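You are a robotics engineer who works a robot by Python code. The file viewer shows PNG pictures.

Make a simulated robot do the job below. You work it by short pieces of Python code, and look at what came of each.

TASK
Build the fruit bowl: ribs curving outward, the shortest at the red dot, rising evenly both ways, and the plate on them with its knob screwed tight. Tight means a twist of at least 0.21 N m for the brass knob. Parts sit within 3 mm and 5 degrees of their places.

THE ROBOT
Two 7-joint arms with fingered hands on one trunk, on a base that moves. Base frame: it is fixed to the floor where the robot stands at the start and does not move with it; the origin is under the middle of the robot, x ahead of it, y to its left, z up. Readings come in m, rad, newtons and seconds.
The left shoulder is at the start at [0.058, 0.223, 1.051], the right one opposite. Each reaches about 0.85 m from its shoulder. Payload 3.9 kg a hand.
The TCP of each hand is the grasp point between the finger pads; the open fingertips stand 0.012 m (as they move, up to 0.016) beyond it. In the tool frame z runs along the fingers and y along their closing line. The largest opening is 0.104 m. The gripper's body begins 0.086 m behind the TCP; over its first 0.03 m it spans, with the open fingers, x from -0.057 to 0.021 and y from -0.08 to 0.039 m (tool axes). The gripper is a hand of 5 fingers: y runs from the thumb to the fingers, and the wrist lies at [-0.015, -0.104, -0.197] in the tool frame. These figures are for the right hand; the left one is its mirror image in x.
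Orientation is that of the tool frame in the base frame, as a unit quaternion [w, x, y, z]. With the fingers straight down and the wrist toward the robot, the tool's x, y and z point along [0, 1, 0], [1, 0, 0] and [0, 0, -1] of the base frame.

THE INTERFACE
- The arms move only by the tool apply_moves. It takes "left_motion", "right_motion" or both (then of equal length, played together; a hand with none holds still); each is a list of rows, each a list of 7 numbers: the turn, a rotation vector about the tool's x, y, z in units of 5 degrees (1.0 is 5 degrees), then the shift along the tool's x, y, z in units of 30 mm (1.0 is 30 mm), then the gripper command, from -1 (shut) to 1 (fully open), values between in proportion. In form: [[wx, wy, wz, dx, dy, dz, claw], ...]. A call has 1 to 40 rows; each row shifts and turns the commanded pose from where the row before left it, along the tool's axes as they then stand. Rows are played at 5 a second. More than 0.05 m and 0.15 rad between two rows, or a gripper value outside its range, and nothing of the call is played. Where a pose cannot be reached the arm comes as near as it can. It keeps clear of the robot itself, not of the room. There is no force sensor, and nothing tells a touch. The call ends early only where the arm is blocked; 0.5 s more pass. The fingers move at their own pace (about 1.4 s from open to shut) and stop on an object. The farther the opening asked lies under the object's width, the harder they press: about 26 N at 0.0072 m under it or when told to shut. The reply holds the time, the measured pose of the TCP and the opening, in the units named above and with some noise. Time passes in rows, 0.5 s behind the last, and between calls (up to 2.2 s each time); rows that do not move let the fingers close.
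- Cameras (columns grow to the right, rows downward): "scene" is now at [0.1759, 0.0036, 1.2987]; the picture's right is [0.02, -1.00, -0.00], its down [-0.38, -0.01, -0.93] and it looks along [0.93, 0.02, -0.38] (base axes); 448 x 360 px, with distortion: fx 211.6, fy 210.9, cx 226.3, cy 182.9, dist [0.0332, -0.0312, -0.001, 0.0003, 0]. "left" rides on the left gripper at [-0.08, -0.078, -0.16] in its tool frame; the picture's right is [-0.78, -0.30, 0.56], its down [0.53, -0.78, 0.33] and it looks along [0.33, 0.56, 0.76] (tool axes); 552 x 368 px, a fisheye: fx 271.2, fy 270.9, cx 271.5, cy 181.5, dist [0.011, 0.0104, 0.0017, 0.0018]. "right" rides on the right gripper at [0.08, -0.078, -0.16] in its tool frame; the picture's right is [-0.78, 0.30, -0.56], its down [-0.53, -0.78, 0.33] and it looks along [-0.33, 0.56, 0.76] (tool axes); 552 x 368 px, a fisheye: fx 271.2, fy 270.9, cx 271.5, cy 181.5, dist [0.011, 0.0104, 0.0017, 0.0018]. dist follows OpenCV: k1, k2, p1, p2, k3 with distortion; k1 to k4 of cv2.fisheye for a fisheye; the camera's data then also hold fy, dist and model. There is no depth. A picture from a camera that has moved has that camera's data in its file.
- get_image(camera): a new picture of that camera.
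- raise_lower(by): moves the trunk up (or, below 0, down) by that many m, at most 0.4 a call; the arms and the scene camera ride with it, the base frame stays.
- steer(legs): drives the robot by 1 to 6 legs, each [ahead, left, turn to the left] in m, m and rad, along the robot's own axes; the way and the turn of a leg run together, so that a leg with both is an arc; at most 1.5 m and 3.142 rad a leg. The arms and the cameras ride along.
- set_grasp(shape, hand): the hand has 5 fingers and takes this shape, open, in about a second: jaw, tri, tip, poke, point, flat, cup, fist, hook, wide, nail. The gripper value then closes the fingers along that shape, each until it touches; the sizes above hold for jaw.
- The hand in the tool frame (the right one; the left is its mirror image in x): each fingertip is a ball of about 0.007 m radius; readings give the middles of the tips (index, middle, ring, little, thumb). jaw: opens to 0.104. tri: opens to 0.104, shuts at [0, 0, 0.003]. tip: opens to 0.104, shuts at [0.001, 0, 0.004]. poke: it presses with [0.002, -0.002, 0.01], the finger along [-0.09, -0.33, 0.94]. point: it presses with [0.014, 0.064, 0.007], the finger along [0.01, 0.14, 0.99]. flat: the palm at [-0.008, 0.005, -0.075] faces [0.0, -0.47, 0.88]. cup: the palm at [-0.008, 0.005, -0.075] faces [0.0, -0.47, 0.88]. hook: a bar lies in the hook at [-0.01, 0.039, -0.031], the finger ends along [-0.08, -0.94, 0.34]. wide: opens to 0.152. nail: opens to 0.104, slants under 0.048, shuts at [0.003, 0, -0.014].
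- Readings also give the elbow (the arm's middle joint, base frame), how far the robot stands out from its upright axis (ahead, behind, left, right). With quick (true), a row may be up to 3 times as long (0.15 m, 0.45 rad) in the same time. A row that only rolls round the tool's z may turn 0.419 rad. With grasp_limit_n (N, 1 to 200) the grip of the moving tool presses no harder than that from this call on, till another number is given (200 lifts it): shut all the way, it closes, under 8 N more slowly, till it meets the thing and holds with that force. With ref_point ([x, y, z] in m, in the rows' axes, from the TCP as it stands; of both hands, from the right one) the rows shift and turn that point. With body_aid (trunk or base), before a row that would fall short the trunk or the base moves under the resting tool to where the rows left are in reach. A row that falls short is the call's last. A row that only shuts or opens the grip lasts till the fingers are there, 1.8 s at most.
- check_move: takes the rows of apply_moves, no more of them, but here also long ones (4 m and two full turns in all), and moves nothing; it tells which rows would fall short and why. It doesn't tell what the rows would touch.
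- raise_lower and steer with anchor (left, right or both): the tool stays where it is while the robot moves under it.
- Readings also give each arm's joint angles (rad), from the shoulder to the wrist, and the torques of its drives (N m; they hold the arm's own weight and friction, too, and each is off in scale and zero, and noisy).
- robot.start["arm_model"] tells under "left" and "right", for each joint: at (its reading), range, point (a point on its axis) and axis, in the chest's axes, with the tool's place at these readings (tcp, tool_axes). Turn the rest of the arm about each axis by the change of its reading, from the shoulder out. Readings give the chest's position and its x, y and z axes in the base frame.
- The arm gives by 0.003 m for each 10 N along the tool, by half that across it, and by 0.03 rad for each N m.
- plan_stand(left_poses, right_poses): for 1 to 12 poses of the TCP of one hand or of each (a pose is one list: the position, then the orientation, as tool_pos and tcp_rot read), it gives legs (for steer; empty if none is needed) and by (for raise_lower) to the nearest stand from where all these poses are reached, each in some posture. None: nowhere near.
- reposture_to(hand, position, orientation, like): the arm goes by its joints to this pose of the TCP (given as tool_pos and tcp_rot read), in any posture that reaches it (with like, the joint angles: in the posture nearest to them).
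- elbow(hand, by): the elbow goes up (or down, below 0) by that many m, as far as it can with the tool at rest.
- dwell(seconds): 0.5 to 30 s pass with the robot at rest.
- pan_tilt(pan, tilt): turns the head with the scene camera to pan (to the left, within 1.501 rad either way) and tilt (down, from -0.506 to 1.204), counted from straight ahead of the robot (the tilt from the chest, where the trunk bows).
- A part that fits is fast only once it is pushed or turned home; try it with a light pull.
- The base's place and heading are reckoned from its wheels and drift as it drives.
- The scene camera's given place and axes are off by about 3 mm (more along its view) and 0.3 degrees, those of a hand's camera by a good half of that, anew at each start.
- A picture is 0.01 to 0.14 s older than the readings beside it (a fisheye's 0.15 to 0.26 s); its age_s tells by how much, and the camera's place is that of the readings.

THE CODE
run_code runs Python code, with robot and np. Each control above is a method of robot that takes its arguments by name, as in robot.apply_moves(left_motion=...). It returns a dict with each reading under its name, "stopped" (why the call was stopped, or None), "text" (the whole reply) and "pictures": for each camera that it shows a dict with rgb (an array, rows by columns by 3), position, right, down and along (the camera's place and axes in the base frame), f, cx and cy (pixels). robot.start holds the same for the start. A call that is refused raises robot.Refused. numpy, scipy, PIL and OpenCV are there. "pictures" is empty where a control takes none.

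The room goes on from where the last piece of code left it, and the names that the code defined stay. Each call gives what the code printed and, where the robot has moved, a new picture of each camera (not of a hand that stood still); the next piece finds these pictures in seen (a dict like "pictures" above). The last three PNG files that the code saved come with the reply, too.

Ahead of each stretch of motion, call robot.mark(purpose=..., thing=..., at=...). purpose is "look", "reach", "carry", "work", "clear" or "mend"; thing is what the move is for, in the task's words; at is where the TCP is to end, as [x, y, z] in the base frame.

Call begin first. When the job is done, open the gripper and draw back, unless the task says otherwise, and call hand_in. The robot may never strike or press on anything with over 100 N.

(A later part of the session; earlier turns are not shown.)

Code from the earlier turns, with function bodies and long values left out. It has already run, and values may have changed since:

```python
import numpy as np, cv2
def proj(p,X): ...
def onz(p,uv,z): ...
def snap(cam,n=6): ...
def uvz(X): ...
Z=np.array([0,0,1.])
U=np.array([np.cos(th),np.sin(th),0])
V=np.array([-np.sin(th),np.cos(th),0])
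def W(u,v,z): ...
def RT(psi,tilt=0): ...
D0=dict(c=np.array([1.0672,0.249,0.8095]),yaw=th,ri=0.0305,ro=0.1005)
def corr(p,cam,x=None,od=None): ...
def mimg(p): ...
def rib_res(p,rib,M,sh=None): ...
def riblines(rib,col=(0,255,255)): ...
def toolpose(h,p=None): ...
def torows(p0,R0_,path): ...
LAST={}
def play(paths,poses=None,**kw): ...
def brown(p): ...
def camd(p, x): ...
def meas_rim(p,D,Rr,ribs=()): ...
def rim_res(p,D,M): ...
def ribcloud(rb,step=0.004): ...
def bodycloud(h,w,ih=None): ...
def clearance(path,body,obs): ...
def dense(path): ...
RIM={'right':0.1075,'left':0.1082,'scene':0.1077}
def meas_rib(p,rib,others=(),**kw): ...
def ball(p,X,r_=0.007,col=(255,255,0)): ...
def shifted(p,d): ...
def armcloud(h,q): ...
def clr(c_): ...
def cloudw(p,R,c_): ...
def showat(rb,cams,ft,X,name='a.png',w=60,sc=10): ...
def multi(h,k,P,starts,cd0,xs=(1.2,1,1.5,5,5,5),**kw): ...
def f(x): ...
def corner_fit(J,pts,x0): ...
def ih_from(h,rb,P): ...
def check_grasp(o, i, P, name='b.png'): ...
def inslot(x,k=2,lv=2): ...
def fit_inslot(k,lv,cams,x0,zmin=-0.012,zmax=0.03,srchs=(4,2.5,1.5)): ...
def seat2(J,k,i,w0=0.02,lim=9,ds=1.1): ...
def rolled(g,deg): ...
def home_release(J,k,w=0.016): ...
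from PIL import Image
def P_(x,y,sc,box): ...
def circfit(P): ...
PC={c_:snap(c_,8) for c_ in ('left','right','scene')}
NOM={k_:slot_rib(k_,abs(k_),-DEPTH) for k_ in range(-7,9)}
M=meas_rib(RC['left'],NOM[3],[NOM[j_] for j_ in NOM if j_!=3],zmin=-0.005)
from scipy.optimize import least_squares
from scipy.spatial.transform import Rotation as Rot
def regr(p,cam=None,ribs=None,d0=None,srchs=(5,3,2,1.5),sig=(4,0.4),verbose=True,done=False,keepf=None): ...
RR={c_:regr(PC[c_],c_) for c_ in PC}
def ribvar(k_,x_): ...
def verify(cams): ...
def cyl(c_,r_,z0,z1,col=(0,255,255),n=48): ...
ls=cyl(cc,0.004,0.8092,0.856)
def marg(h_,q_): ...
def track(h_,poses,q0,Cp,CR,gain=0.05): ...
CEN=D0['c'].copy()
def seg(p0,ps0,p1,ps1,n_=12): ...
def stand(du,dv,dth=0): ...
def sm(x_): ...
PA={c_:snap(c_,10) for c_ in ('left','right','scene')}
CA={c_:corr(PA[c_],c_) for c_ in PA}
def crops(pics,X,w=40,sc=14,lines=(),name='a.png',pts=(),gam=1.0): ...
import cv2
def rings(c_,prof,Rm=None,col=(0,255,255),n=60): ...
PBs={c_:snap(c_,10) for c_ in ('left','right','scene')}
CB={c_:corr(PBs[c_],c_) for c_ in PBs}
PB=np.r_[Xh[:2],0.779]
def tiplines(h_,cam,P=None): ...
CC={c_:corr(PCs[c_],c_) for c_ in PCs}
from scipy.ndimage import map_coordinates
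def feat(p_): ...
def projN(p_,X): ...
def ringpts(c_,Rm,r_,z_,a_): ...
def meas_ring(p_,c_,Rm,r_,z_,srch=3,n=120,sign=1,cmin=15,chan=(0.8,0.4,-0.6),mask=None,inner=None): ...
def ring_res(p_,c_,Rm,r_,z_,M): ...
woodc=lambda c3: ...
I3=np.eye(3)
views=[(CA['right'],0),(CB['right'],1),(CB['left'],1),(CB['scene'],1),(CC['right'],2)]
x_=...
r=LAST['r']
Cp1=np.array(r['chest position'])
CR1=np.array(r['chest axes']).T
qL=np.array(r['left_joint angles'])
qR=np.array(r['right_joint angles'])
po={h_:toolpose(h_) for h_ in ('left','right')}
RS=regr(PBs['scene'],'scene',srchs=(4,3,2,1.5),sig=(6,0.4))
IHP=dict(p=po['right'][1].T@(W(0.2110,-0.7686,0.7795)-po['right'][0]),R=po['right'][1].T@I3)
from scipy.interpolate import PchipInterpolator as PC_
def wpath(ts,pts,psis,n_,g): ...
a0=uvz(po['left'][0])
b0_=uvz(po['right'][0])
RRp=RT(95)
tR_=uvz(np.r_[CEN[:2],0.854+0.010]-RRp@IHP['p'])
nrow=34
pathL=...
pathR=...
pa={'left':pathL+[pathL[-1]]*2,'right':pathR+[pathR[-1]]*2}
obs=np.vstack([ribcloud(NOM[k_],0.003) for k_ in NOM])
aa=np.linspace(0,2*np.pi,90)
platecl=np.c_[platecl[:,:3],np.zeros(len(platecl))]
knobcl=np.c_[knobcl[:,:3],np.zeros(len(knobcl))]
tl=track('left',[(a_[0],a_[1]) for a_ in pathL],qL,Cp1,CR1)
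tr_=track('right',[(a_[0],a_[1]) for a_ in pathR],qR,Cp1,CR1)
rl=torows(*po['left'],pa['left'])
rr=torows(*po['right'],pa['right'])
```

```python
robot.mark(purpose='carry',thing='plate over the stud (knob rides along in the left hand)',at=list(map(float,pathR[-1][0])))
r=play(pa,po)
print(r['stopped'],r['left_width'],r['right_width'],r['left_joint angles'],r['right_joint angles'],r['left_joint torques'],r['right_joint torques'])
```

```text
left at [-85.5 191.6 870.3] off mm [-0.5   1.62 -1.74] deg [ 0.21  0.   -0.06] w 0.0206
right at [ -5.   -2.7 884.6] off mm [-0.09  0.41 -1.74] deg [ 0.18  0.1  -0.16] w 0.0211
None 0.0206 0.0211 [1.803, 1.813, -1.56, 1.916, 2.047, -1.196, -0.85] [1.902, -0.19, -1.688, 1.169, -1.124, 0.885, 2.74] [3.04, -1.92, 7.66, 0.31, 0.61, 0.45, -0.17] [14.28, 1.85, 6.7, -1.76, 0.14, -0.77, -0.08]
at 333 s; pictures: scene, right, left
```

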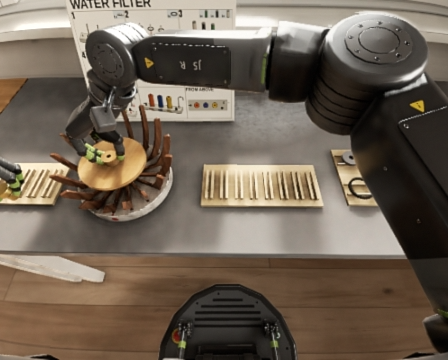

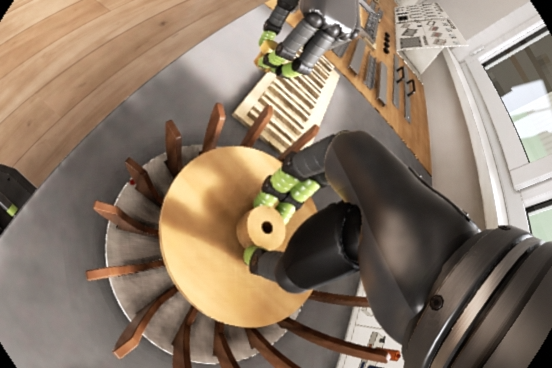

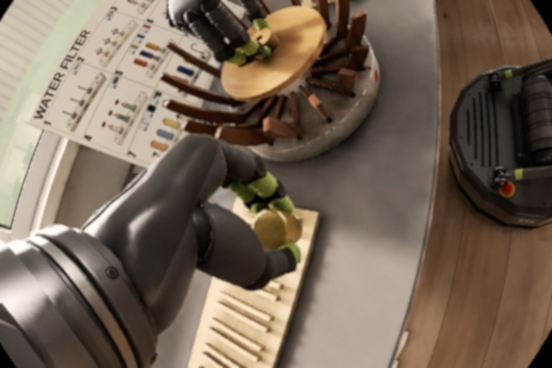

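```python
from matplotlib.path import Path as MP
```

```text
Traceback (most recent call last):
  File "code218", line 1, in <module>
    from matplotlib.path import Path as MP
ModuleNotFoundError: No module named 'matplotlib'
at 333 s; pictures: none, as the robot has not moved
```

```python
def inside(poly,q_):
    poly=np.asarray(poly,np.float32).reshape(-1,1,2)
    return np.array([cv2.pointPolygonTest(poly,(float(a_),float(b_)),True) for a_,b_ in q_])
HANDMASK={'right':np.array([(250,200),(262,178),(285,150),(330,128),(365,130),(470,232),(552,225),(552,368),(400,368),(360,275),(290,295),(240,275),(240,245),(280,245),(290,225)]),
          'left':np.array([(552-a_-8,b_) for a_,b_ in [(250,200),(262,178),(285,150),(330,128),(365,130),(470,232),(552,225),(552,368),(400,368),(360,275),(290,295),(240,275),(240,245),(280,245),(290,225)]])}
def handpx(p_,h_):
    """coarse silhouette of hand h in picture p as circles"""
    tp,tR=toolpose(h_); B=bodycloud(h_,0.03); X=tp+B[:,:3]@tR.T
    q_=projN(p_,X); d_=np.linalg.norm(X-p_['position'],axis=1)
    return q_,(B[:,3]+0.003)/d_*p_['f']
def plateR(x_): return Rot.from_rotvec(np.radians(x_[3])*U+np.radians(x_[4])*V).as_matrix()
def platec(x_): return np.r_[CEN[:2],0]+(x_[0]*U+x_[1]*V+x_[2]*Z)/1000
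TH,HUB=0.006,0.0224
def platefit(P,x0,d0,srchs=(5,3,2,1.5),rsig=0.4,r0=70.9,tsig=5,verbose=True,held='right',cams=None,hole=True):
    cams=cams or list(P)
    C={}
    for c_ in cams:
        p_=corr(P[c_],c_); p_['b']=brown(p_); p_['m']=mimg(p_); C[c_]=p_
    x_=np.r_[x0[:5],r0 if len(x0)<6 else x0[5]].astype(float); d={c_:np.array(d0[c_],float) for c_ in cams}
    HP={c_:[handpx(C[c_],h_) for h_ in ('left','right') if h_!=c_] for c_ in cams}
    aa=np.linspace(0,2*np.pi,60)
    for s_ in srchs:
        MM={};MR={};MH={};MD={}
        for c_ in cams:
            pc=camd(C[c_],d[c_]); c3=platec(x_); Rm=plateR(x_)
            poly=cv2.convexHull(np.vstack([projN(pc,ringpts(c3,Rm,x_[5]/1e3,z_,aa)) for z_ in (0,TH)]).astype(np.float32))
            def free(q_,c_=c_):
                ok=np.ones(len(q_),bool)
                if c_ in HANDMASK: ok&=inside(HANDMASK[c_],q_)<-2
                for hq,hr in HP[c_]: ok&=(np.linalg.norm(q_[:,None]-hq[None],axis=2)-hr[None]).min(1)>0
                return ok
            MM[c_]={}
            for k_ in NOM:
                M=meas_rib(pc,NOM[k_],[NOM[j_] for j_ in NOM if j_!=k_],zmin=-0.003,srch=s_)
                if len(M): M=M[(inside(poly,M[:,3:5])<-2.5)&free(M[:,3:5])]
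                if len(M): MM[c_][k_]=M
            M=meas_ring(pc,c3,Rm,x_[5]/1e3,TH,srch=s_,inner=woodc,n=150,chan=(0.5,0.6,-0.6)); MR[c_]=M[free(M[:,1:3])] if len(M) else M
            M=meas_ring(pc,c3,Rm,0.0044,HUB,srch=min(s_,3),n=20,sign=-1,chan=(0.4,0.4,0.2),cmin=25) if (hole and c_==held) else np.zeros((0,6)); MH[c_]=M
        def fun(y_):
            x2=y_[:6]; out=[]
            c3=platec(x2); Rm=plateR(x2)
            for i_,c_ in enumerate(cams):
                dd=y_[6+6*i_:12+6*i_]; pc=camd(C[c_],dd)
                out+=[rib_res(pc,NOM[k_],M)/0.5 for k_,M in MM[c_].items()]
                out+=[ring_res(pc,c3,Rm,x2[5]/1e3,TH,MR[c_])/0.3,ring_res(pc,c3,Rm,0.0044,HUB,MH[c_])/0.3]
            return np.concatenate(out)
        def prior(y_):
            dd=y_[6:].reshape(-1,6); m_=dd[:,:3].mean(0)
            return np.r_[(y_[5]-r0)/rsig,(y_[3:5]-np.array(x0[3:5]))/tsig,((dd[:,:3]-m_)/1.5).ravel(),m_/5,(dd[:,3:]/0.3).ravel()]
        def full(y_):
            e_=fun(y_); return np.r_[np.sign(e_)*np.sqrt(np.log1p(e_**2)),prior(y_)]
        y_=least_squares(full,np.r_[x_,np.concatenate([d[c_] for c_ in cams])]).x
        x_=y_[:6]; d={c_:y_[6+6*i_:12+6*i_] for i_,c_ in enumerate(cams)}
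    out=dict(x=x_,d=d,cams={c_:camd(C[c_],d[c_]) for c_ in cams},MM=MM,MR=MR,MH=MH,P=P)
    if verbose:
        print('plate du,dv,z',x_[:3].round(2),'tilt',x_[3:5].round(2),'r %.2f'%x_[5])
        for c_ in cams:
            pc=out['cams'][c_]; e1=np.concatenate([rib_res(pc,NOM[k_],M) for k_,M in MM[c_].items()]); e2=ring_res(pc,platec(x_),plateR(x_),x_[5]/1e3,TH,MR[c_])
            print('  ',c_,d[c_].round(2),'ribs',len(e1),'%.2f'%np.median(np.abs(e1)),'bias %.2f'%np.median(e1),'rim',len(e2),'%.2f'%np.median(np.abs(e2)),'hole',len(MH[c_]))
    return out
def showplate(F,name='a.png',w=(300,190,130),sc=(3,4,5),cams=('right','left','scene')):
    x_=F['x']; ims=[]
    for c_,w_,s_ in zip(cams,w,sc):
        pc=F['cams'][c_]
        ls=rings(platec(x_),[(x_[5]/1e3,TH),(0.0165,HUB),(0.0044,HUB)],plateR(x_))
        for k_ in NOM: ls+=[(a_,(0,255,0)) for a_,b_ in riblines(NOM[k_])[:2]]
        bx=crops([pc],np.r_[CEN[:2],0.85],w=w_,sc=s_,lines=ls,name=name)[0]
        im=np.ascontiguousarray(np.array(Image.open(name)))
        for q_ in np.vstack([F['MR'][c_][:,1:3],F['MH'][c_][:,1:3]]+[M[:,3:5] for M in F['MM'][c_].values()]):
            cv2.circle(im,tuple(int(round(v_)) for v_ in (q_-bx[:2]+0.5)*s_-0.5),1,(255,0,255),-1)
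        ims.append(im)
    H=max(i_.shape[0] for i_ in ims)
    Image.fromarray(np.hstack([np.pad(i_,((0,H-i_.shape[0]),(0,0),(0,0))) for i_ in ims])).save(name)
def predplate(tp,tR,ih):
    c3=tp+tR@ih['p']; n3=(tR@ih['R'])[:,2]; d_=c3-CEN
    return np.array([d_@U*1e3,d_@V*1e3,c3[2]*1e3,-np.degrees(n3@V),np.degrees(n3@U)])
PH={c_:snap(c_,10) for c_ in ('left','right','scene')}
tp,tR=toolpose('right')
x0=predplate(tp,tR,IHP); print(x0)
F1=platefit(PH,x0+[0,2,0,0,0],{c_:np.r_[2*V,0,0,0] for c_ in PH})
showplate(F1)
```

```text
[ -0.1285   0.4697 862.2571   0.1823   0.09  ]
plate du,dv,z [ -4.6    2.52 865.19] tilt [-0.38  0.  ] r 70.03
   left [ 0.63  1.35 -0.48 -0.   -0.16  0.43] ribs 206 0.35 bias 0.05 rim 103 0.06 hole 0
   right [-0.72  4.13 -1.45 -0.25  0.06  0.34] ribs 255 0.52 bias -0.40 rim 87 0.18 hole 20
   scene [ 1.28  3.71 -0.83  0.19 -0.19  0.14] ribs 307 0.32 bias -0.05 rim 60 0.33 hole 0
at 333 s; pictures: none, as the robot has not moved
```

```python
showplate(F1,name='b.png',w=(330,200,130),sc=(4,5,6),cams=('right',))
showplate(F1,name='c.png',w=(200,130),sc=(5,7),cams=('left','scene'))
```

```text
at 333 s; pictures: b.png, c.png
```

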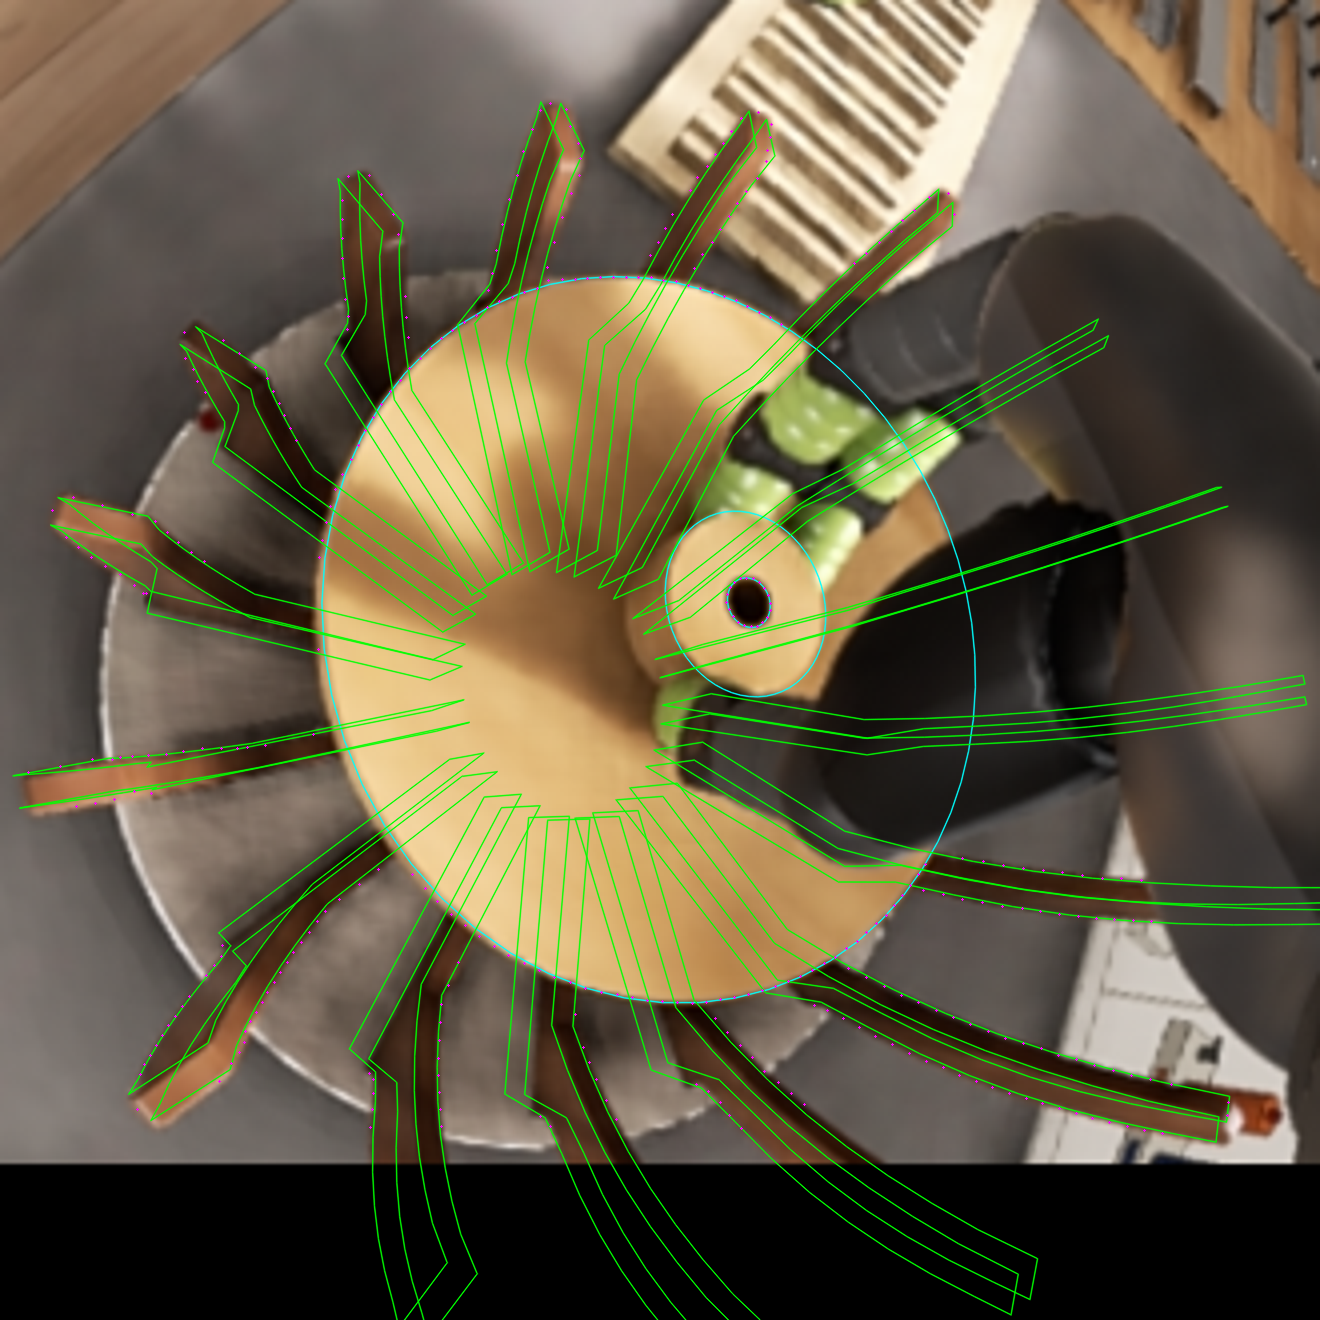

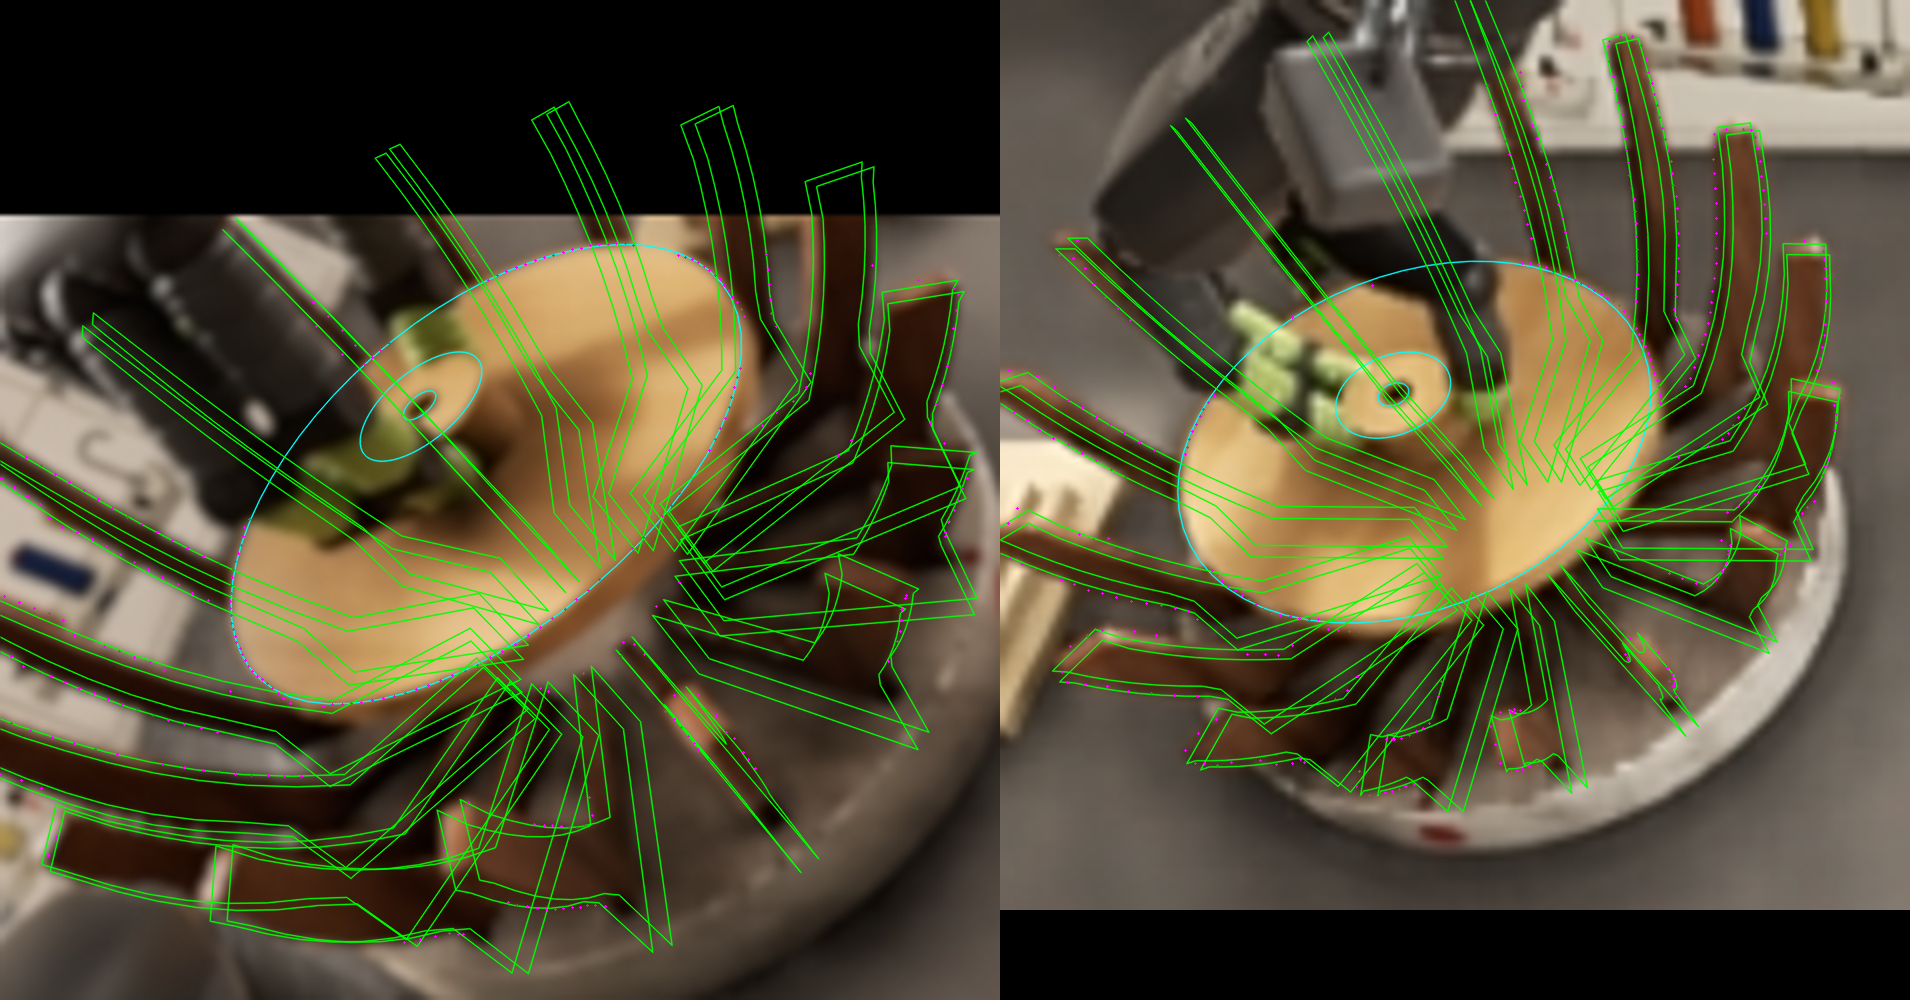

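```python
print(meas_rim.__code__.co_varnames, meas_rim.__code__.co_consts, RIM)
pcr=F1['cams']['right']
M=meas_rim(pcr,D0,RIM,list(NOM.values())); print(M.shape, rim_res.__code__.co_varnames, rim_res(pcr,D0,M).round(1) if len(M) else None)
pcl=F1['cams']['left']; M=meas_rim(pcl,D0,RIM,list(NOM.values())); print(M.shape, rim_res(pcl,D0,M).round(1) if len(M) else None)
x_=F1['x']
ls=rings(platec(x_),[(x_[5]/1e3,TH),(x_[5]/1e3,0),(x_[5]/1e3,-0.002)],plateR(x_))+rings(np.r_[CEN[:2],0],[(RIM,0.8092),(RIM,0.779)],col=(255,255,0))
crops([pcl],np.r_[CEN[:2],0.83],w=190,sc=8,lines=ls,gam=0.6)
crops([pcr],np.r_[CEN[:2],0.81],w=270,sc=5,lines=ls[3:4],gam=0.8,name='b.png')
```

```text
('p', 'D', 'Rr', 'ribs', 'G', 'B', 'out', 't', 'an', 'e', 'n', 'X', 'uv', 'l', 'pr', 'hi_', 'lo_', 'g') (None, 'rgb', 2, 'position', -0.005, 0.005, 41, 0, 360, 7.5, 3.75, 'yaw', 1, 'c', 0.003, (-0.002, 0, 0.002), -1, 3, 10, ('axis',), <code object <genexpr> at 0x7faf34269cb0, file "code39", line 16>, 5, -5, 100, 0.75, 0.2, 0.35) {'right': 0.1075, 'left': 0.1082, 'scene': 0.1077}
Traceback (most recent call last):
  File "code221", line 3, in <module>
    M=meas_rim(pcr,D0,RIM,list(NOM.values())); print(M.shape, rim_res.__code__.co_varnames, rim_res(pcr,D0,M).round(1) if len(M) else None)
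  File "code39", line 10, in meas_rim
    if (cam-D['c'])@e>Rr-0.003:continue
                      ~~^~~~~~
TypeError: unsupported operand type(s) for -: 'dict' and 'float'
at 333 s; pictures: none, as the robot has not moved
```

```python
pcr=F1['cams']['right']; pcl=F1['cams']['left']
for c_ in F1['cams']:
    pc=F1['cams'][c_]; M=meas_rim(pc,D0,RIM[c_],list(NOM.values())); print(c_,M.shape, rim_res(pc,D0,M).round(1) if len(M) else None)
print(M[:2])
x_=F1['x']
ls=rings(platec(x_),[(x_[5]/1e3,TH),(x_[5]/1e3,0),(x_[5]/1e3,-0.002)],plateR(x_))+rings(np.r_[CEN[:2],0],[(0.1077,0.8092),(0.1077,0.779)],col=(255,255,0))
crops([pcl],np.r_[CEN[:2],0.83],w=190,sc=8,lines=ls,gam=0.6)
crops([pcr],np.r_[CEN[:2],0.81],w=270,sc=5,lines=ls[3:4],gam=0.8,name='b.png')
```

```text
left (0, 2) None
right (13, 2) [0.1 0.1 0.1 0.1 0.1 0.1 0.1 0.1 0.1 0.1 0.1 0.1 0.1]
scene (3, 2) [0.1 0.1 0.1]
[[ 96.4797 155.603 ]
 [ 78.7849 176.8718]]
at 333 s; pictures: a.png, b.png
```

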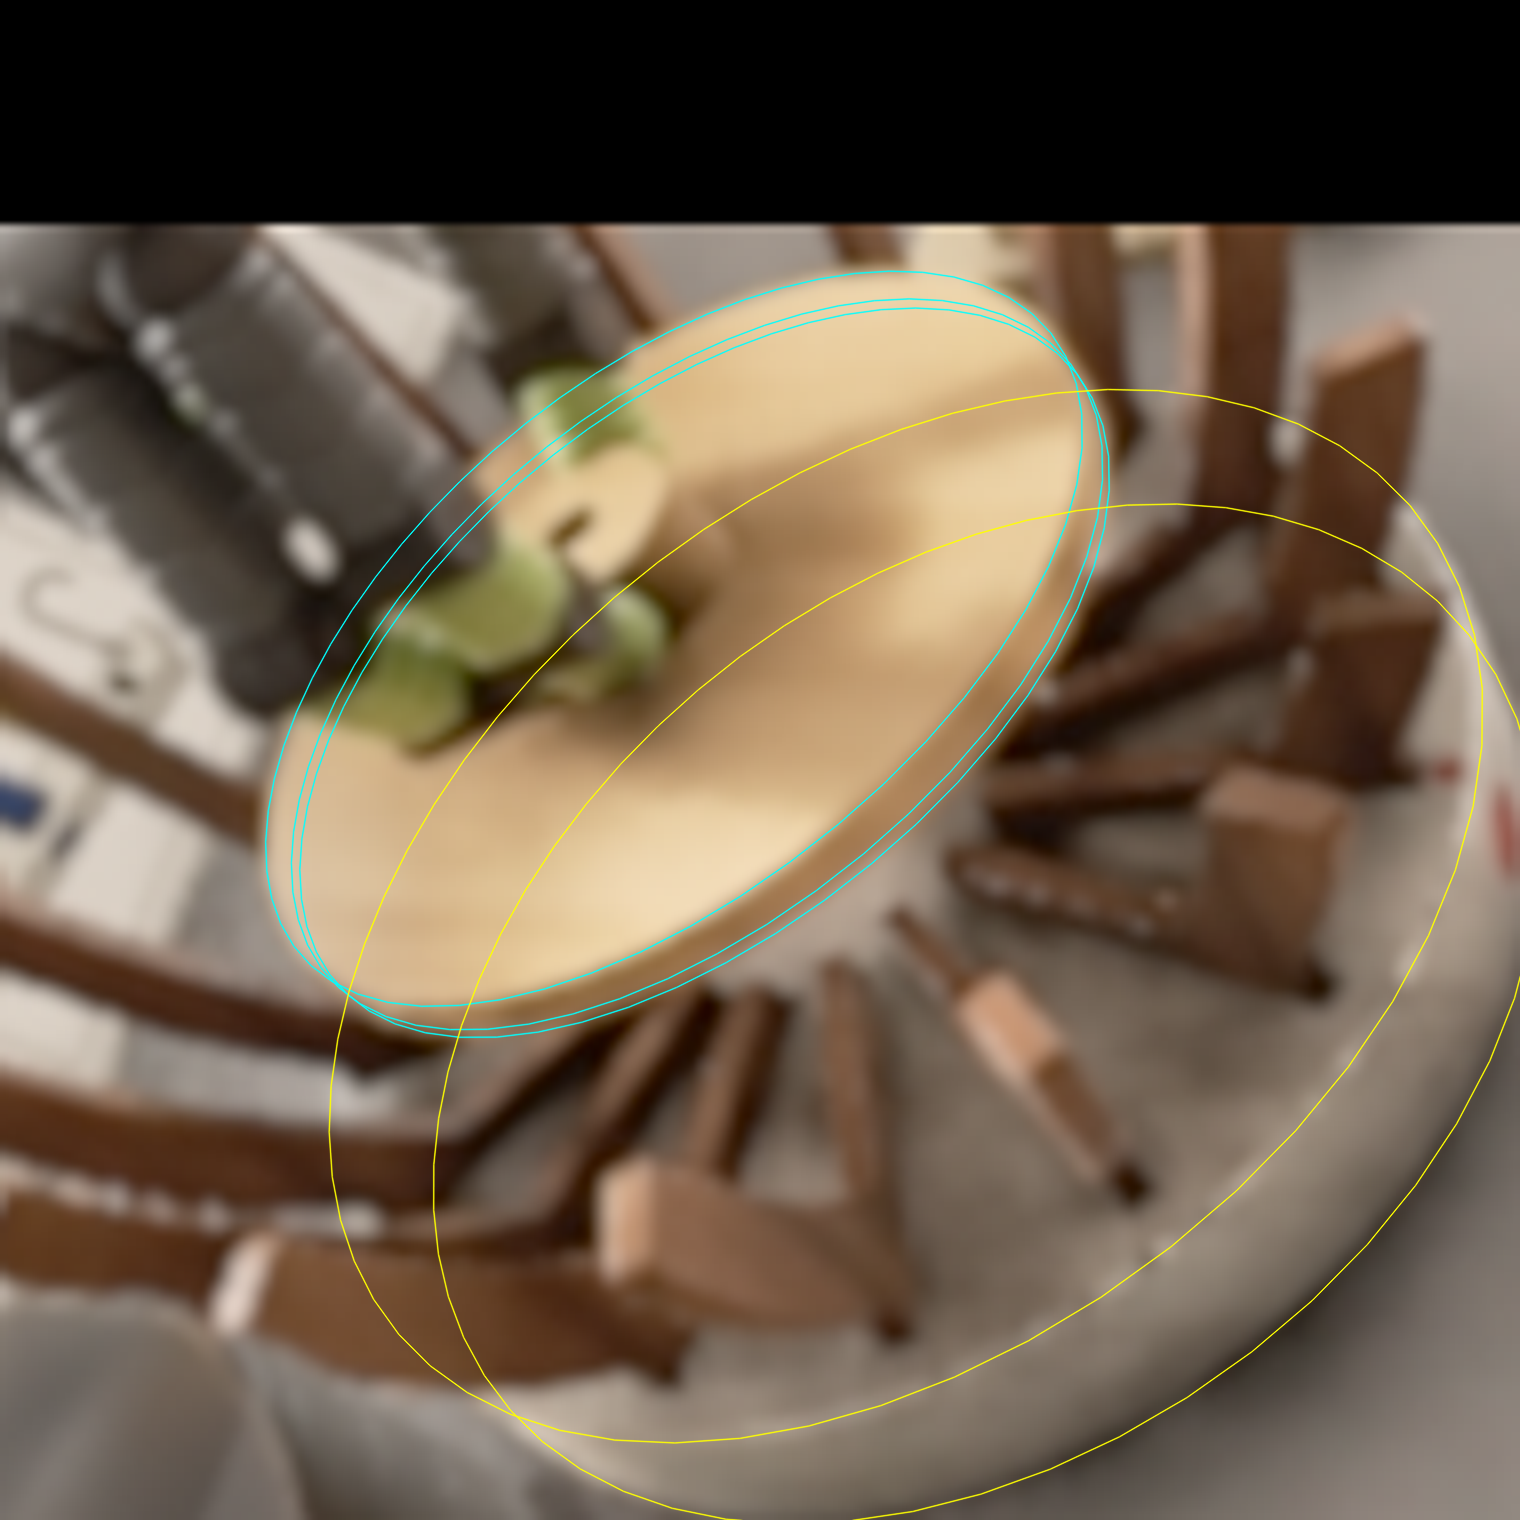

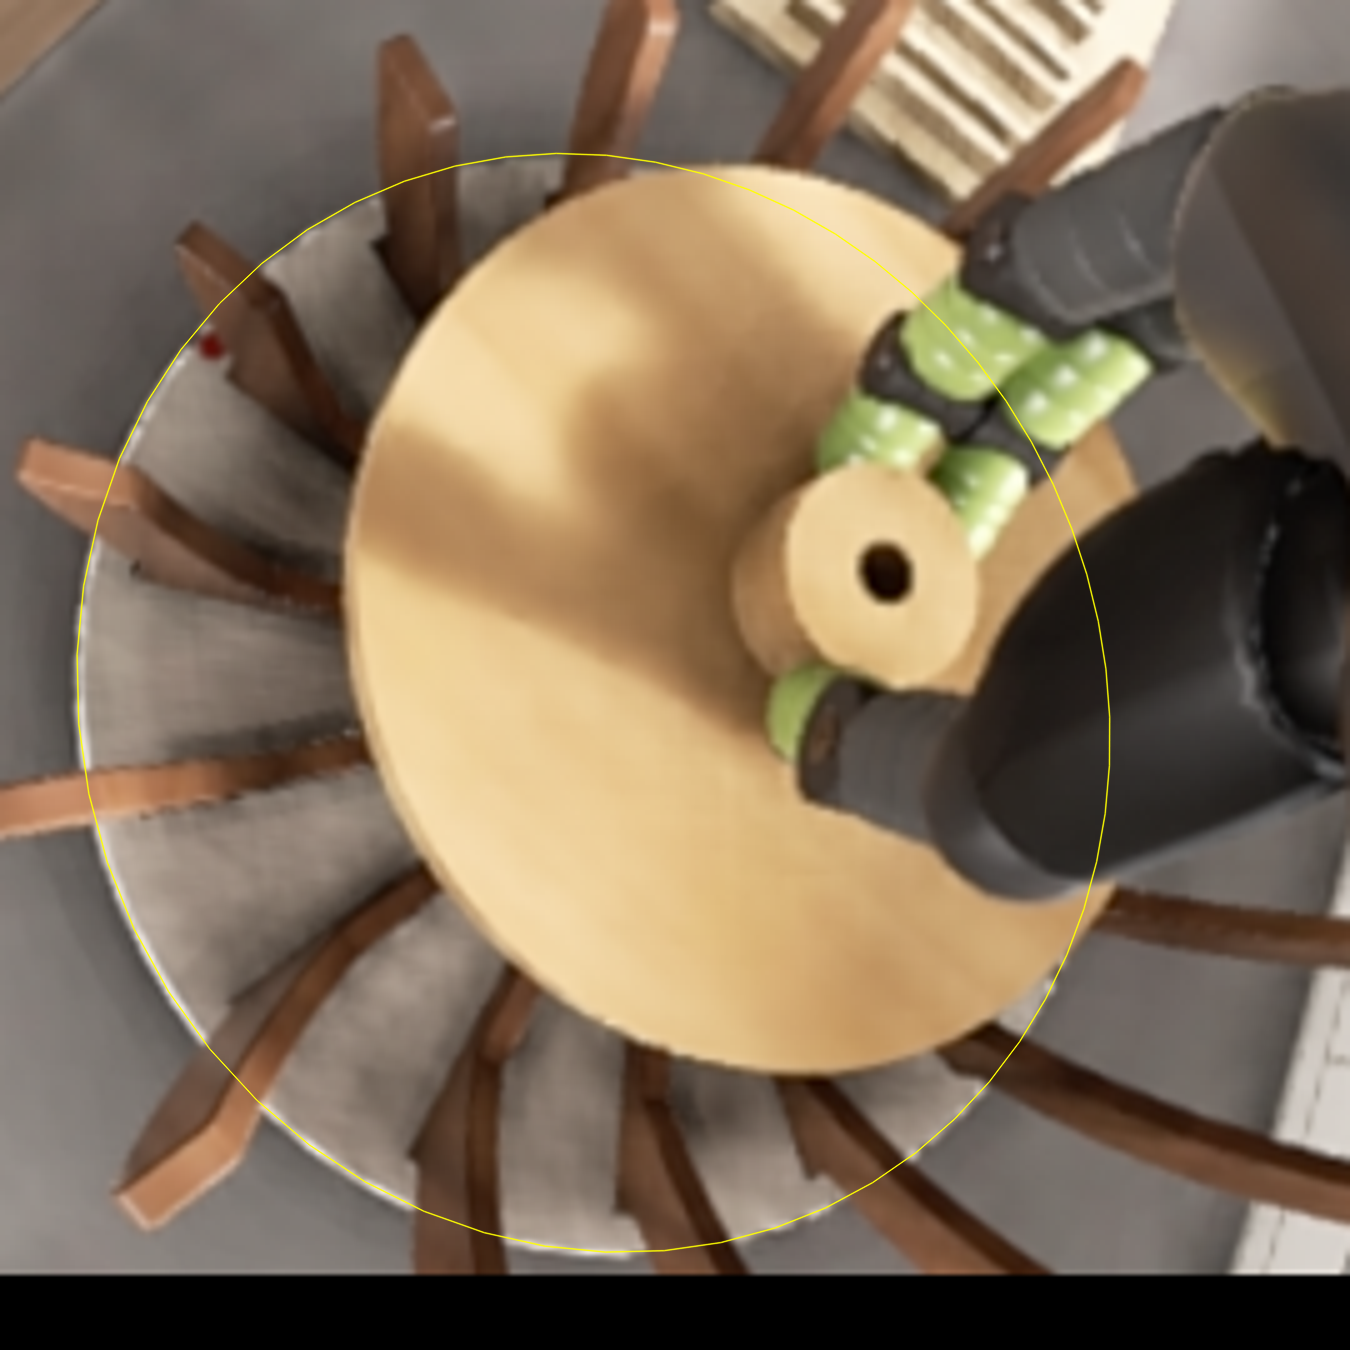

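```python
import time
from scipy.sparse import lil_matrix
TH,HUB=0.008,0.0244
KS=list(range(-7,9))
RX={k_:np.zeros(6) for k_ in KS}
RSIG=np.array([1.2,0.3,0.3,1.0,0.5,0.3])
def prep(P,cam,d=None,hands=('left','right'),poses=None):
    p_=corr(P,cam); p_['b']=brown(p_); p_['m']=mimg(p_)
    HP=[]
    for h_ in hands:
        if h_==cam: continue
        tp,tR=poses[h_] if poses else toolpose(h_); B=bodycloud(h_,0.03); X=tp+B[:,:3]@tR.T
        HP.append((projN(p_,X),(B[:,3]+0.003)/np.linalg.norm(X-p_['position'],axis=1)*p_['f']))
    return dict(p=p_,cam=cam,d=np.zeros(6) if d is None else np.array(d,float),bias=0.0,HP=HP,plate=None,grp=0)
def vfree(v_,q_):
    ok=np.ones(len(q_),bool)
    if v_['cam'] in HANDMASK: ok&=inside(HANDMASK[v_['cam']],q_)<-2
    for hq,hr in v_['HP']: ok&=(np.linalg.norm(q_[:,None]-hq[None],axis=2)-hr[None]).min(1)>0
    return ok
AA=np.linspace(0,2*np.pi,60)
def vmeas(v_,ribs,s_,px_=None):
    pc=camd(v_['p'],v_['d']); poly=None
    if px_ is not None:
        c3=platec(px_); Rm=plateR(px_)
        poly=cv2.convexHull(np.vstack([projN(pc,ringpts(c3,Rm,px_[5]/1e3,z_,AA)) for z_ in (0,TH)]).astype(np.float32))
        M=meas_ring(pc,c3,Rm,px_[5]/1e3,TH,srch=s_,inner=woodc,n=150,chan=(0.5,0.6,-0.6))
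        if len(M):
            # leave out the stretch where the thin side merges with the top's edge
            w_=ring_res(pc,c3,Rm,px_[5]/1e3,0,M)-ring_res(pc,c3,Rm,px_[5]/1e3,TH,M)
            M=M[vfree(v_,M[:,1:3])&((w_<0.2)|(w_>4.0))]
        v_['MR']=M
        v_['MH']=meas_ring(pc,c3,Rm,0.0044,HUB,srch=min(s_,3),n=16,sign=-1,chan=(0.4,0.4,0.2),cmin=25) if v_.get('hole') else np.zeros((0,6))
    v_['MM']={}
    for k_ in KS:
        M=meas_rib(pc,ribs[k_],[ribs[j_] for j_ in KS if j_!=k_],zmin=-0.003,srch=s_,step=0.004)
        if len(M):
            ok=vfree(v_,M[:,3:5])
            if poly is not None: ok&=inside(poly,M[:,3:5])<-2.5
            M=M[ok]
        if len(M): v_['MM'][k_]=M
    M=meas_rim(pc,D0,RIM[v_['cam']],list(ribs.values()))
    if len(M):
        ok=vfree(v_,M)
        if poly is not None: ok&=inside(poly,M)<-3
        M=M[ok]
    v_['MD']=M
def rob(e_): return np.sign(e_)*np.sqrt(np.log1p(e_**2))
def bundle(VS,PX,free_ribs=True,srchs=(3,2,1.5),r0=70.0,rsig=0.5,tprior=None,verbose=True):
    global RX
    nv=len(VS); pk=list(PX)
    for s_ in srchs:
        ribs={k_:ribvar(k_,RX[k_]) for k_ in KS}
        for v_ in VS: vmeas(v_,ribs,s_,PX.get(v_['plate']))
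        y0=np.r_[np.concatenate([np.r_[v_['d'],v_['bias']] for v_ in VS]),np.concatenate([PX[j_] for j_ in pk]) if pk else [],np.concatenate([RX[k_] for k_ in KS]) if free_ribs else []]
        oP=7*nv; oR=oP+6*len(pk)
        def blocks(y_):
            rb={k_:ribvar(k_,y_[oR+6*i_:oR+6*i_+6]) for i_,k_ in enumerate(KS)} if free_ribs else ribs
            B=[]
            for i_,v_ in enumerate(VS):
                iv=list(range(7*i_,7*i_+7)); pc=camd(v_['p'],y_[7*i_:7*i_+6])
                for k_,M in v_['MM'].items():
                    B.append((rob((rib_res(pc,rb[k_],M)-y_[7*i_+6])/0.35),iv+(list(range(oR+6*KS.index(k_),oR+6*KS.index(k_)+6)) if free_ribs else [])))
                if len(v_['MD']): B.append((rob((rim_res(pc,D0,v_['MD'])-RIM[v_['cam']])/0.0003),iv))
                if v_['plate'] is not None:
                    j_=oP+6*pk.index(v_['plate']); x2=y_[j_:j_+6]; c3=platec(x2); Rm=plateR(x2)
                    B.append((rob(np.r_[ring_res(pc,c3,Rm,x2[5]/1e3,TH,v_['MR']),ring_res(pc,c3,Rm,0.0044,HUB,v_['MH'])]/0.3),iv+list(range(j_,j_+6))))
            for g_ in set(v_['grp'] for v_ in VS):
                ii=[i_ for i_,v_ in enumerate(VS) if v_['grp']==g_]; dd=np.array([y_[7*i_:7*i_+7] for i_ in ii]); m_=dd[:,:6].mean(0)
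                B.append((np.r_[((dd[:,:3]-m_[:3])/1.5).ravel(),m_[:3]/5,((dd[:,3:6]-[0,0,m_[5]])/0.3).ravel(),m_[5]/0.6,dd[:,6]/0.5],[7*i_+j_ for i_ in ii for j_ in range(7)]))
            for n2 in range(len(pk)):
                j_=oP+6*n2; B.append((np.r_[(y_[j_+5]-r0)/rsig,y_[j_+3:j_+5]/5],list(range(j_,j_+6))))
            if free_ribs:
                for i_ in range(16): B.append((y_[oR+6*i_:oR+6*i_+6]/RSIG*2,list(range(oR+6*i_,oR+6*i_+6))))
            return B
        B=blocks(y0); S=lil_matrix((sum(len(b_[0]) for b_ in B),len(y0)),dtype=int); o_=0
        for e_,ix in B: S[o_:o_+len(e_),ix]=1; o_+=len(e_)
        from scipy.optimize._numdiff import approx_derivative,group_columns
        fun=lambda y_:np.concatenate([b_[0] for b_ in blocks(y_)]); grp=group_columns(S)
        sol=least_squares(fun,y0,jac=lambda y_:approx_derivative(fun,y_,method='2-point',abs_step=1e-4,sparsity=(S,grp)).toarray(),max_nfev=12)
        y_=sol.x
        for i_,v_ in enumerate(VS): v_['d']=y_[7*i_:7*i_+6].copy(); v_['bias']=y_[7*i_+6]
        for n2,j_ in enumerate(pk): PX[j_]=y_[oP+6*n2:oP+6*n2+6].copy()
        if free_ribs: RX={k_:y_[oR+6*i_:oR+6*i_+6].copy() for i_,k_ in enumerate(KS)}
    sd=np.sqrt(np.diag(np.linalg.inv(sol.jac.T@sol.jac)))
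    ribs={k_:ribvar(k_,RX[k_]) for k_ in KS}
    if verbose:
        for v_ in VS:
            pc=camd(v_['p'],v_['d']); e1=np.concatenate([rib_res(pc,ribs[k_],M) for k_,M in v_['MM'].items()])-v_['bias']
            s2_=''
            if v_['plate'] is not None: x2=PX[v_['plate']]; e2=ring_res(pc,platec(x2),plateR(x2),x2[5]/1e3,TH,v_['MR']); s2_='rim %d %.2f'%(len(e2),np.median(np.abs(e2)))
            print('  ',v_['cam'],v_['grp'],v_['d'].round(2),'bias %.2f'%v_['bias'],'ribs %d %.2f'%(len(e1),np.median(np.abs(e1))),'disc',len(v_['MD']),('%.2f'%(1e3*np.median(rim_res(pc,D0,v_['MD'])-RIM[v_['cam']])) if len(v_['MD']) else ''),s2_)
        for n2,j_ in enumerate(pk): print('plate',j_,PX[j_].round(2),'sd',sd[oP+6*n2:oP+6*n2+6].round(2))
    return PX
PHpos={h_:toolpose(h_) for h_ in ('left','right')}
VS0=[prep(PC[c_],c_,RR[c_]['dd'],poses=dict(left=toolpose('left',PC['left']),right=toolpose('right',PC['right']))) for c_ in PC]+[prep(PA['scene'],'scene',RR['scene']['dd'],hands=())]
VS1=[prep(PH[c_],c_,F1['d'][c_],poses=PHpos) for c_ in PH]
for v_ in VS1: v_['grp']=1; v_['plate']='h'; v_['hole']=v_['cam']=='right'
PX={'h':F1['x']+[0,0,-2,0,0,0]}
t0=time.time(); bundle(VS0+VS1,PX); print(time.time()-t0)
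for k_ in KS: print(k_,RX[k_].round(1))
```

```text
left 0 [-1.32 -1.84  0.19  0.25  0.1   0.2 ] bias -0.36 ribs 590 0.17 disc 20 -0.06 
   right 0 [-0.8   0.5  -0.55  0.15  0.25  0.1 ] bias -0.11 ribs 358 0.12 disc 2 0.29 
   scene 0 [ 1.7  -0.55 -1.54  0.01 -0.34 -0.04] bias -0.03 ribs 320 0.11 disc 9 0.05 
   scene 0 [ 0.15 -0.24  1.01 -0.11  0.   -0.06] bias -0.08 ribs 591 0.12 disc 11 0.34 
   left 1 [ 0.3   1.76  0.17  0.14 -0.12  0.34] bias 0.14 ribs 245 0.16 disc 0  rim 92 0.06
   right 1 [-0.75  4.54 -0.73  0.03 -0.16  0.18] bias -0.43 ribs 320 0.18 disc 10 0.39 rim 62 0.12
   scene 1 [ 0.73  3.12  0.2   0.22 -0.16  0.14] bias -0.09 ribs 377 0.15 disc 0  rim 33 0.49
plate h [ -4.85   2.66 863.83  -0.29   0.04  70.  ] sd [0.11 0.11 0.13 0.1  0.11 0.07]
131.57928824424744
-7 [ 0.5 -0.2 -0.1  0.   0.2  0. ]
-6 [-0.9  0.2  0.  -0.2 -0.2 -0.1]
-5 [-0.3 -0.1  0.  -0.1 -0.4 -0.1]
-4 [ 0.7 -0.2 -0.1 -0.1 -0.1  0.2]
-3 [ 0.9  0.1  0.   0.1 -0.1 -0. ]
-2 [-0.5  0.1  0.   0.2 -0.2  0.1]
-1 [ 0.  -0.1  0.   0.5 -0.   0. ]
0 [ 0.3 -0.1 -0.1  0.7  0.1  0. ]
1 [-0.5 -0.1  0.1  0.9 -0.1 -0. ]
2 [-0.7 -0.1 -0.   0.5 -0.1  0.1]
3 [ 0.8  0.2  0.1 -0.2 -0.4 -0.1]
4 [ 0.8 -0.3  0.   0.3 -0.4  0. ]
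5 [-0.3  0.1 -0.   0.1 -0.  -0. ]
6 [-0.6  0.2 -0.   0.   0.   0. ]
7 [ 0.2  0.   0.   0.  -0.1  0.2]
8 [-0.6 -0.1 -0.   0.1 -0.3  0. ]
at 333 s; pictures: none, as the robot has not moved
```

```python
def pmove(x_,goals,settle=2,h_='right',g=-1,level=True):
    """goals: list of (du,dv,z) in mm for the plate's bottom centre"""
    p0,R0_=toolpose(h_); c0=platec(x_); path=[]
    dR=plateR(x_).T if level else I3
    for g_ in goals:
        c1=platec(np.r_[g_,0,0])
        path.append((c1+dR@(p0-c0),dR@R0_,g))
    return play({h_:path+[path[-1]]*settle},{h_:(p0,R0_)})
def pmeas(VSp,x_,srchs=(3,2,1.5),n=10,name='a.png'):
    P={c_:snap(c_,n) for c_ in ('left','right','scene')}
    pos={h_:toolpose(h_) for h_ in ('left','right')}
    VS=[prep(P[v_['cam']],v_['cam'],v_['d'],poses=pos) for v_ in VSp]
    for v_,o_ in zip(VS,VSp): v_['grp']=1; v_['plate']='h'; v_['hole']=v_['cam']=='right'; v_['bias']=o_['bias']
    PX={'h':np.array(x_,float)}
    bundle(VS,PX,free_ribs=False,srchs=srchs,rsig=0.1)
    return VS,PX['h']
def inhand_plate(VS,x_):
    v_=[a_ for a_ in VS if a_['cam']=='right'][0]; pc=camd(v_['p'],v_['d'])
    Rc=np.c_[pc['right'],pc['down'],pc['along']]
    return Rc.T@(platec(x_)-pc['position'])*1000, np.degrees(Rc.T@plateR(x_)[:,2])
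x1=PX['h'].copy(); print(inhand_plate(VS1,x1))
robot.mark(purpose='carry',thing='plate onto the stud and the rib feet',at=list(map(float,np.r_[CEN[:2],0.84])))
r=pmove(x1,[(-1.5,0.8,861),(0,0,857.5),(0,0,856.5)])
VS2,x2=pmeas(VS1,[0,0,856.5,0,0,70]); print(inhand_plate(VS2,x2), r['right_joint torques'])
```

```text
(array([-16.8021,  39.7604, 204.6403]), array([ 32.001 , -19.2182, -43.4672]))
right at [ -1.1  -4.1 877.3] off mm [-0.91  1.3   0.05] deg [-0.28  0.05  0.03] w 0.0211
   left 1 [ 0.48  0.67 -0.22  0.14 -0.2   0.5 ] bias 0.19 ribs 228 0.16 disc 0  rim 98 0.08
   right 1 [ 0.07  2.57 -1.19  0.04 -0.18  0.17] bias -0.45 ribs 340 0.19 disc 9 0.27 rim 62 0.11
   scene 1 [ 0.67  2.87  0.52  0.16 -0.09  0.18] bias -0.08 ribs 384 0.16 disc 0  rim 40 0.09
plate h [  0.36  -0.48 856.07  -0.23  -0.04  69.99] sd [0.06 0.06 0.12 0.09 0.1  0.05]
(array([-16.8044,  39.7471, 204.6464]), array([ 31.9342, -19.2282, -43.5119])) [15.11, 1.08, 6.76, -1.3, 0.0, -0.87, -0.03]
at 335 s; pictures: scene, right
```

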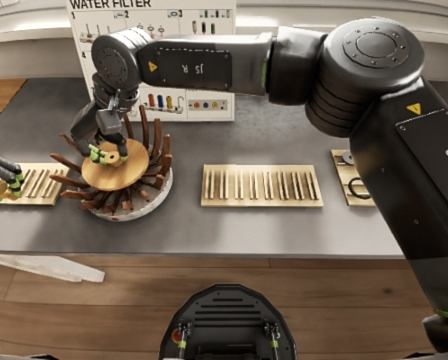

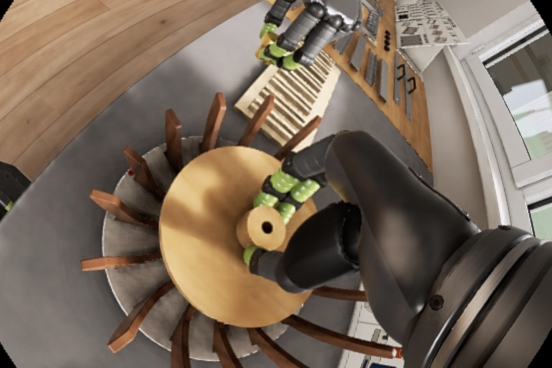

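```python
r=pmove(x2,[(0,0,854.5),(0,0,852),(0,0,850)])
VS3,x3=pmeas(VS2,[0,0,851,0,0,70]); print(inhand_plate(VS3,x3), r['right_joint torques'])
```

```text
right at [ -1.   -4.3 869.9] off mm [ 0.44 -0.56 -1.32] deg [ 0.18 -0.34 -0.05] w 0.0214
   left 1 [ 0.77  0.77 -0.24  0.11 -0.18  0.5 ] bias 0.23 ribs 235 0.17 disc 0  rim 100 0.05
   right 1 [-0.36  2.34 -0.44 -0.02 -0.06  0.2 ] bias -0.47 ribs 330 0.18 disc 9 0.28 rim 57 0.10
   scene 1 [ 0.56  2.69  0.67  0.1  -0.08  0.23] bias -0.10 ribs 300 0.15 disc 1 -0.80 rim 46 0.10
plate h [  0.71  -0.63 849.27  -0.06   0.28  70.06] sd [0.06 0.06 0.12 0.09 0.1  0.05]
(array([-16.5264,  39.9456, 204.9563]), array([ 32.3696, -19.038 , -43.2732])) [14.56, 1.45, 6.96, -1.31, -0.02, -0.85, -0.09]
at 336 s; pictures: scene, right
```

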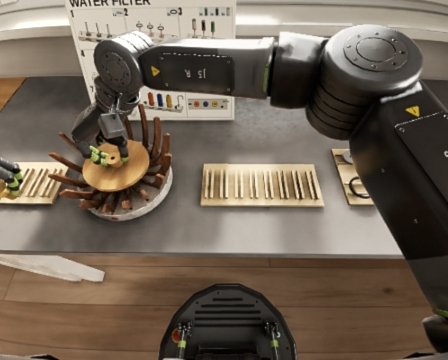

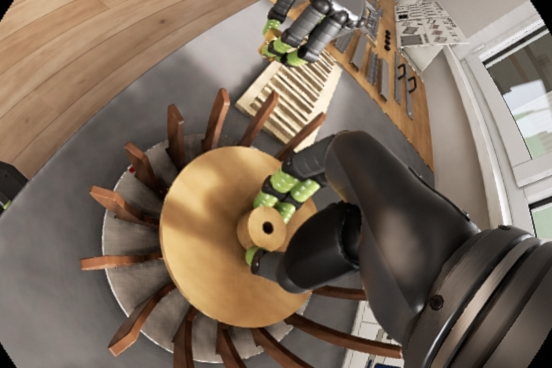

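```python
r=pmove(x3,[(0.3,-0.3,z_) for z_ in (846,840,833,826,821,818,816.8)])
VS4,x4=pmeas(VS3,[0.3,-0.3,817.2,0,0,70]); print(inhand_plate(VS4,x4), r['right_joint torques'],r['stopped'])
```

```text
right at [ -2.7  -4.8 838. ] off mm [-1.2  -0.84  0.55] deg [-0.04  0.3   0.03] w 0.0214
   left 1 [ 0.26  0.81  0.08  0.06 -0.07  0.44] bias 0.20 ribs 230 0.17 disc 1 -0.12 rim 80 0.06
   right 1 [ 0.52  2.76 -0.29 -0.09 -0.07  0.15] bias -0.59 ribs 300 0.27 disc 7 0.17 rim 63 0.09
   scene 1 [ 0.43  2.66  0.85  0.15 -0.1   0.28] bias -0.10 ribs 324 0.15 disc 2 0.24 rim 41 0.09
plate h [ -0.44  -0.53 817.47   0.08  -0.15  70.06] sd [0.08 0.07 0.12 0.11 0.12 0.05]
(array([-16.712 ,  39.8389, 204.9213]), array([ 31.9912, -19.1545, -43.5026])) [14.75, -0.33, 6.76, -0.44, 0.04, -0.72, -0.04] None
at 338 s; pictures: scene, right
```

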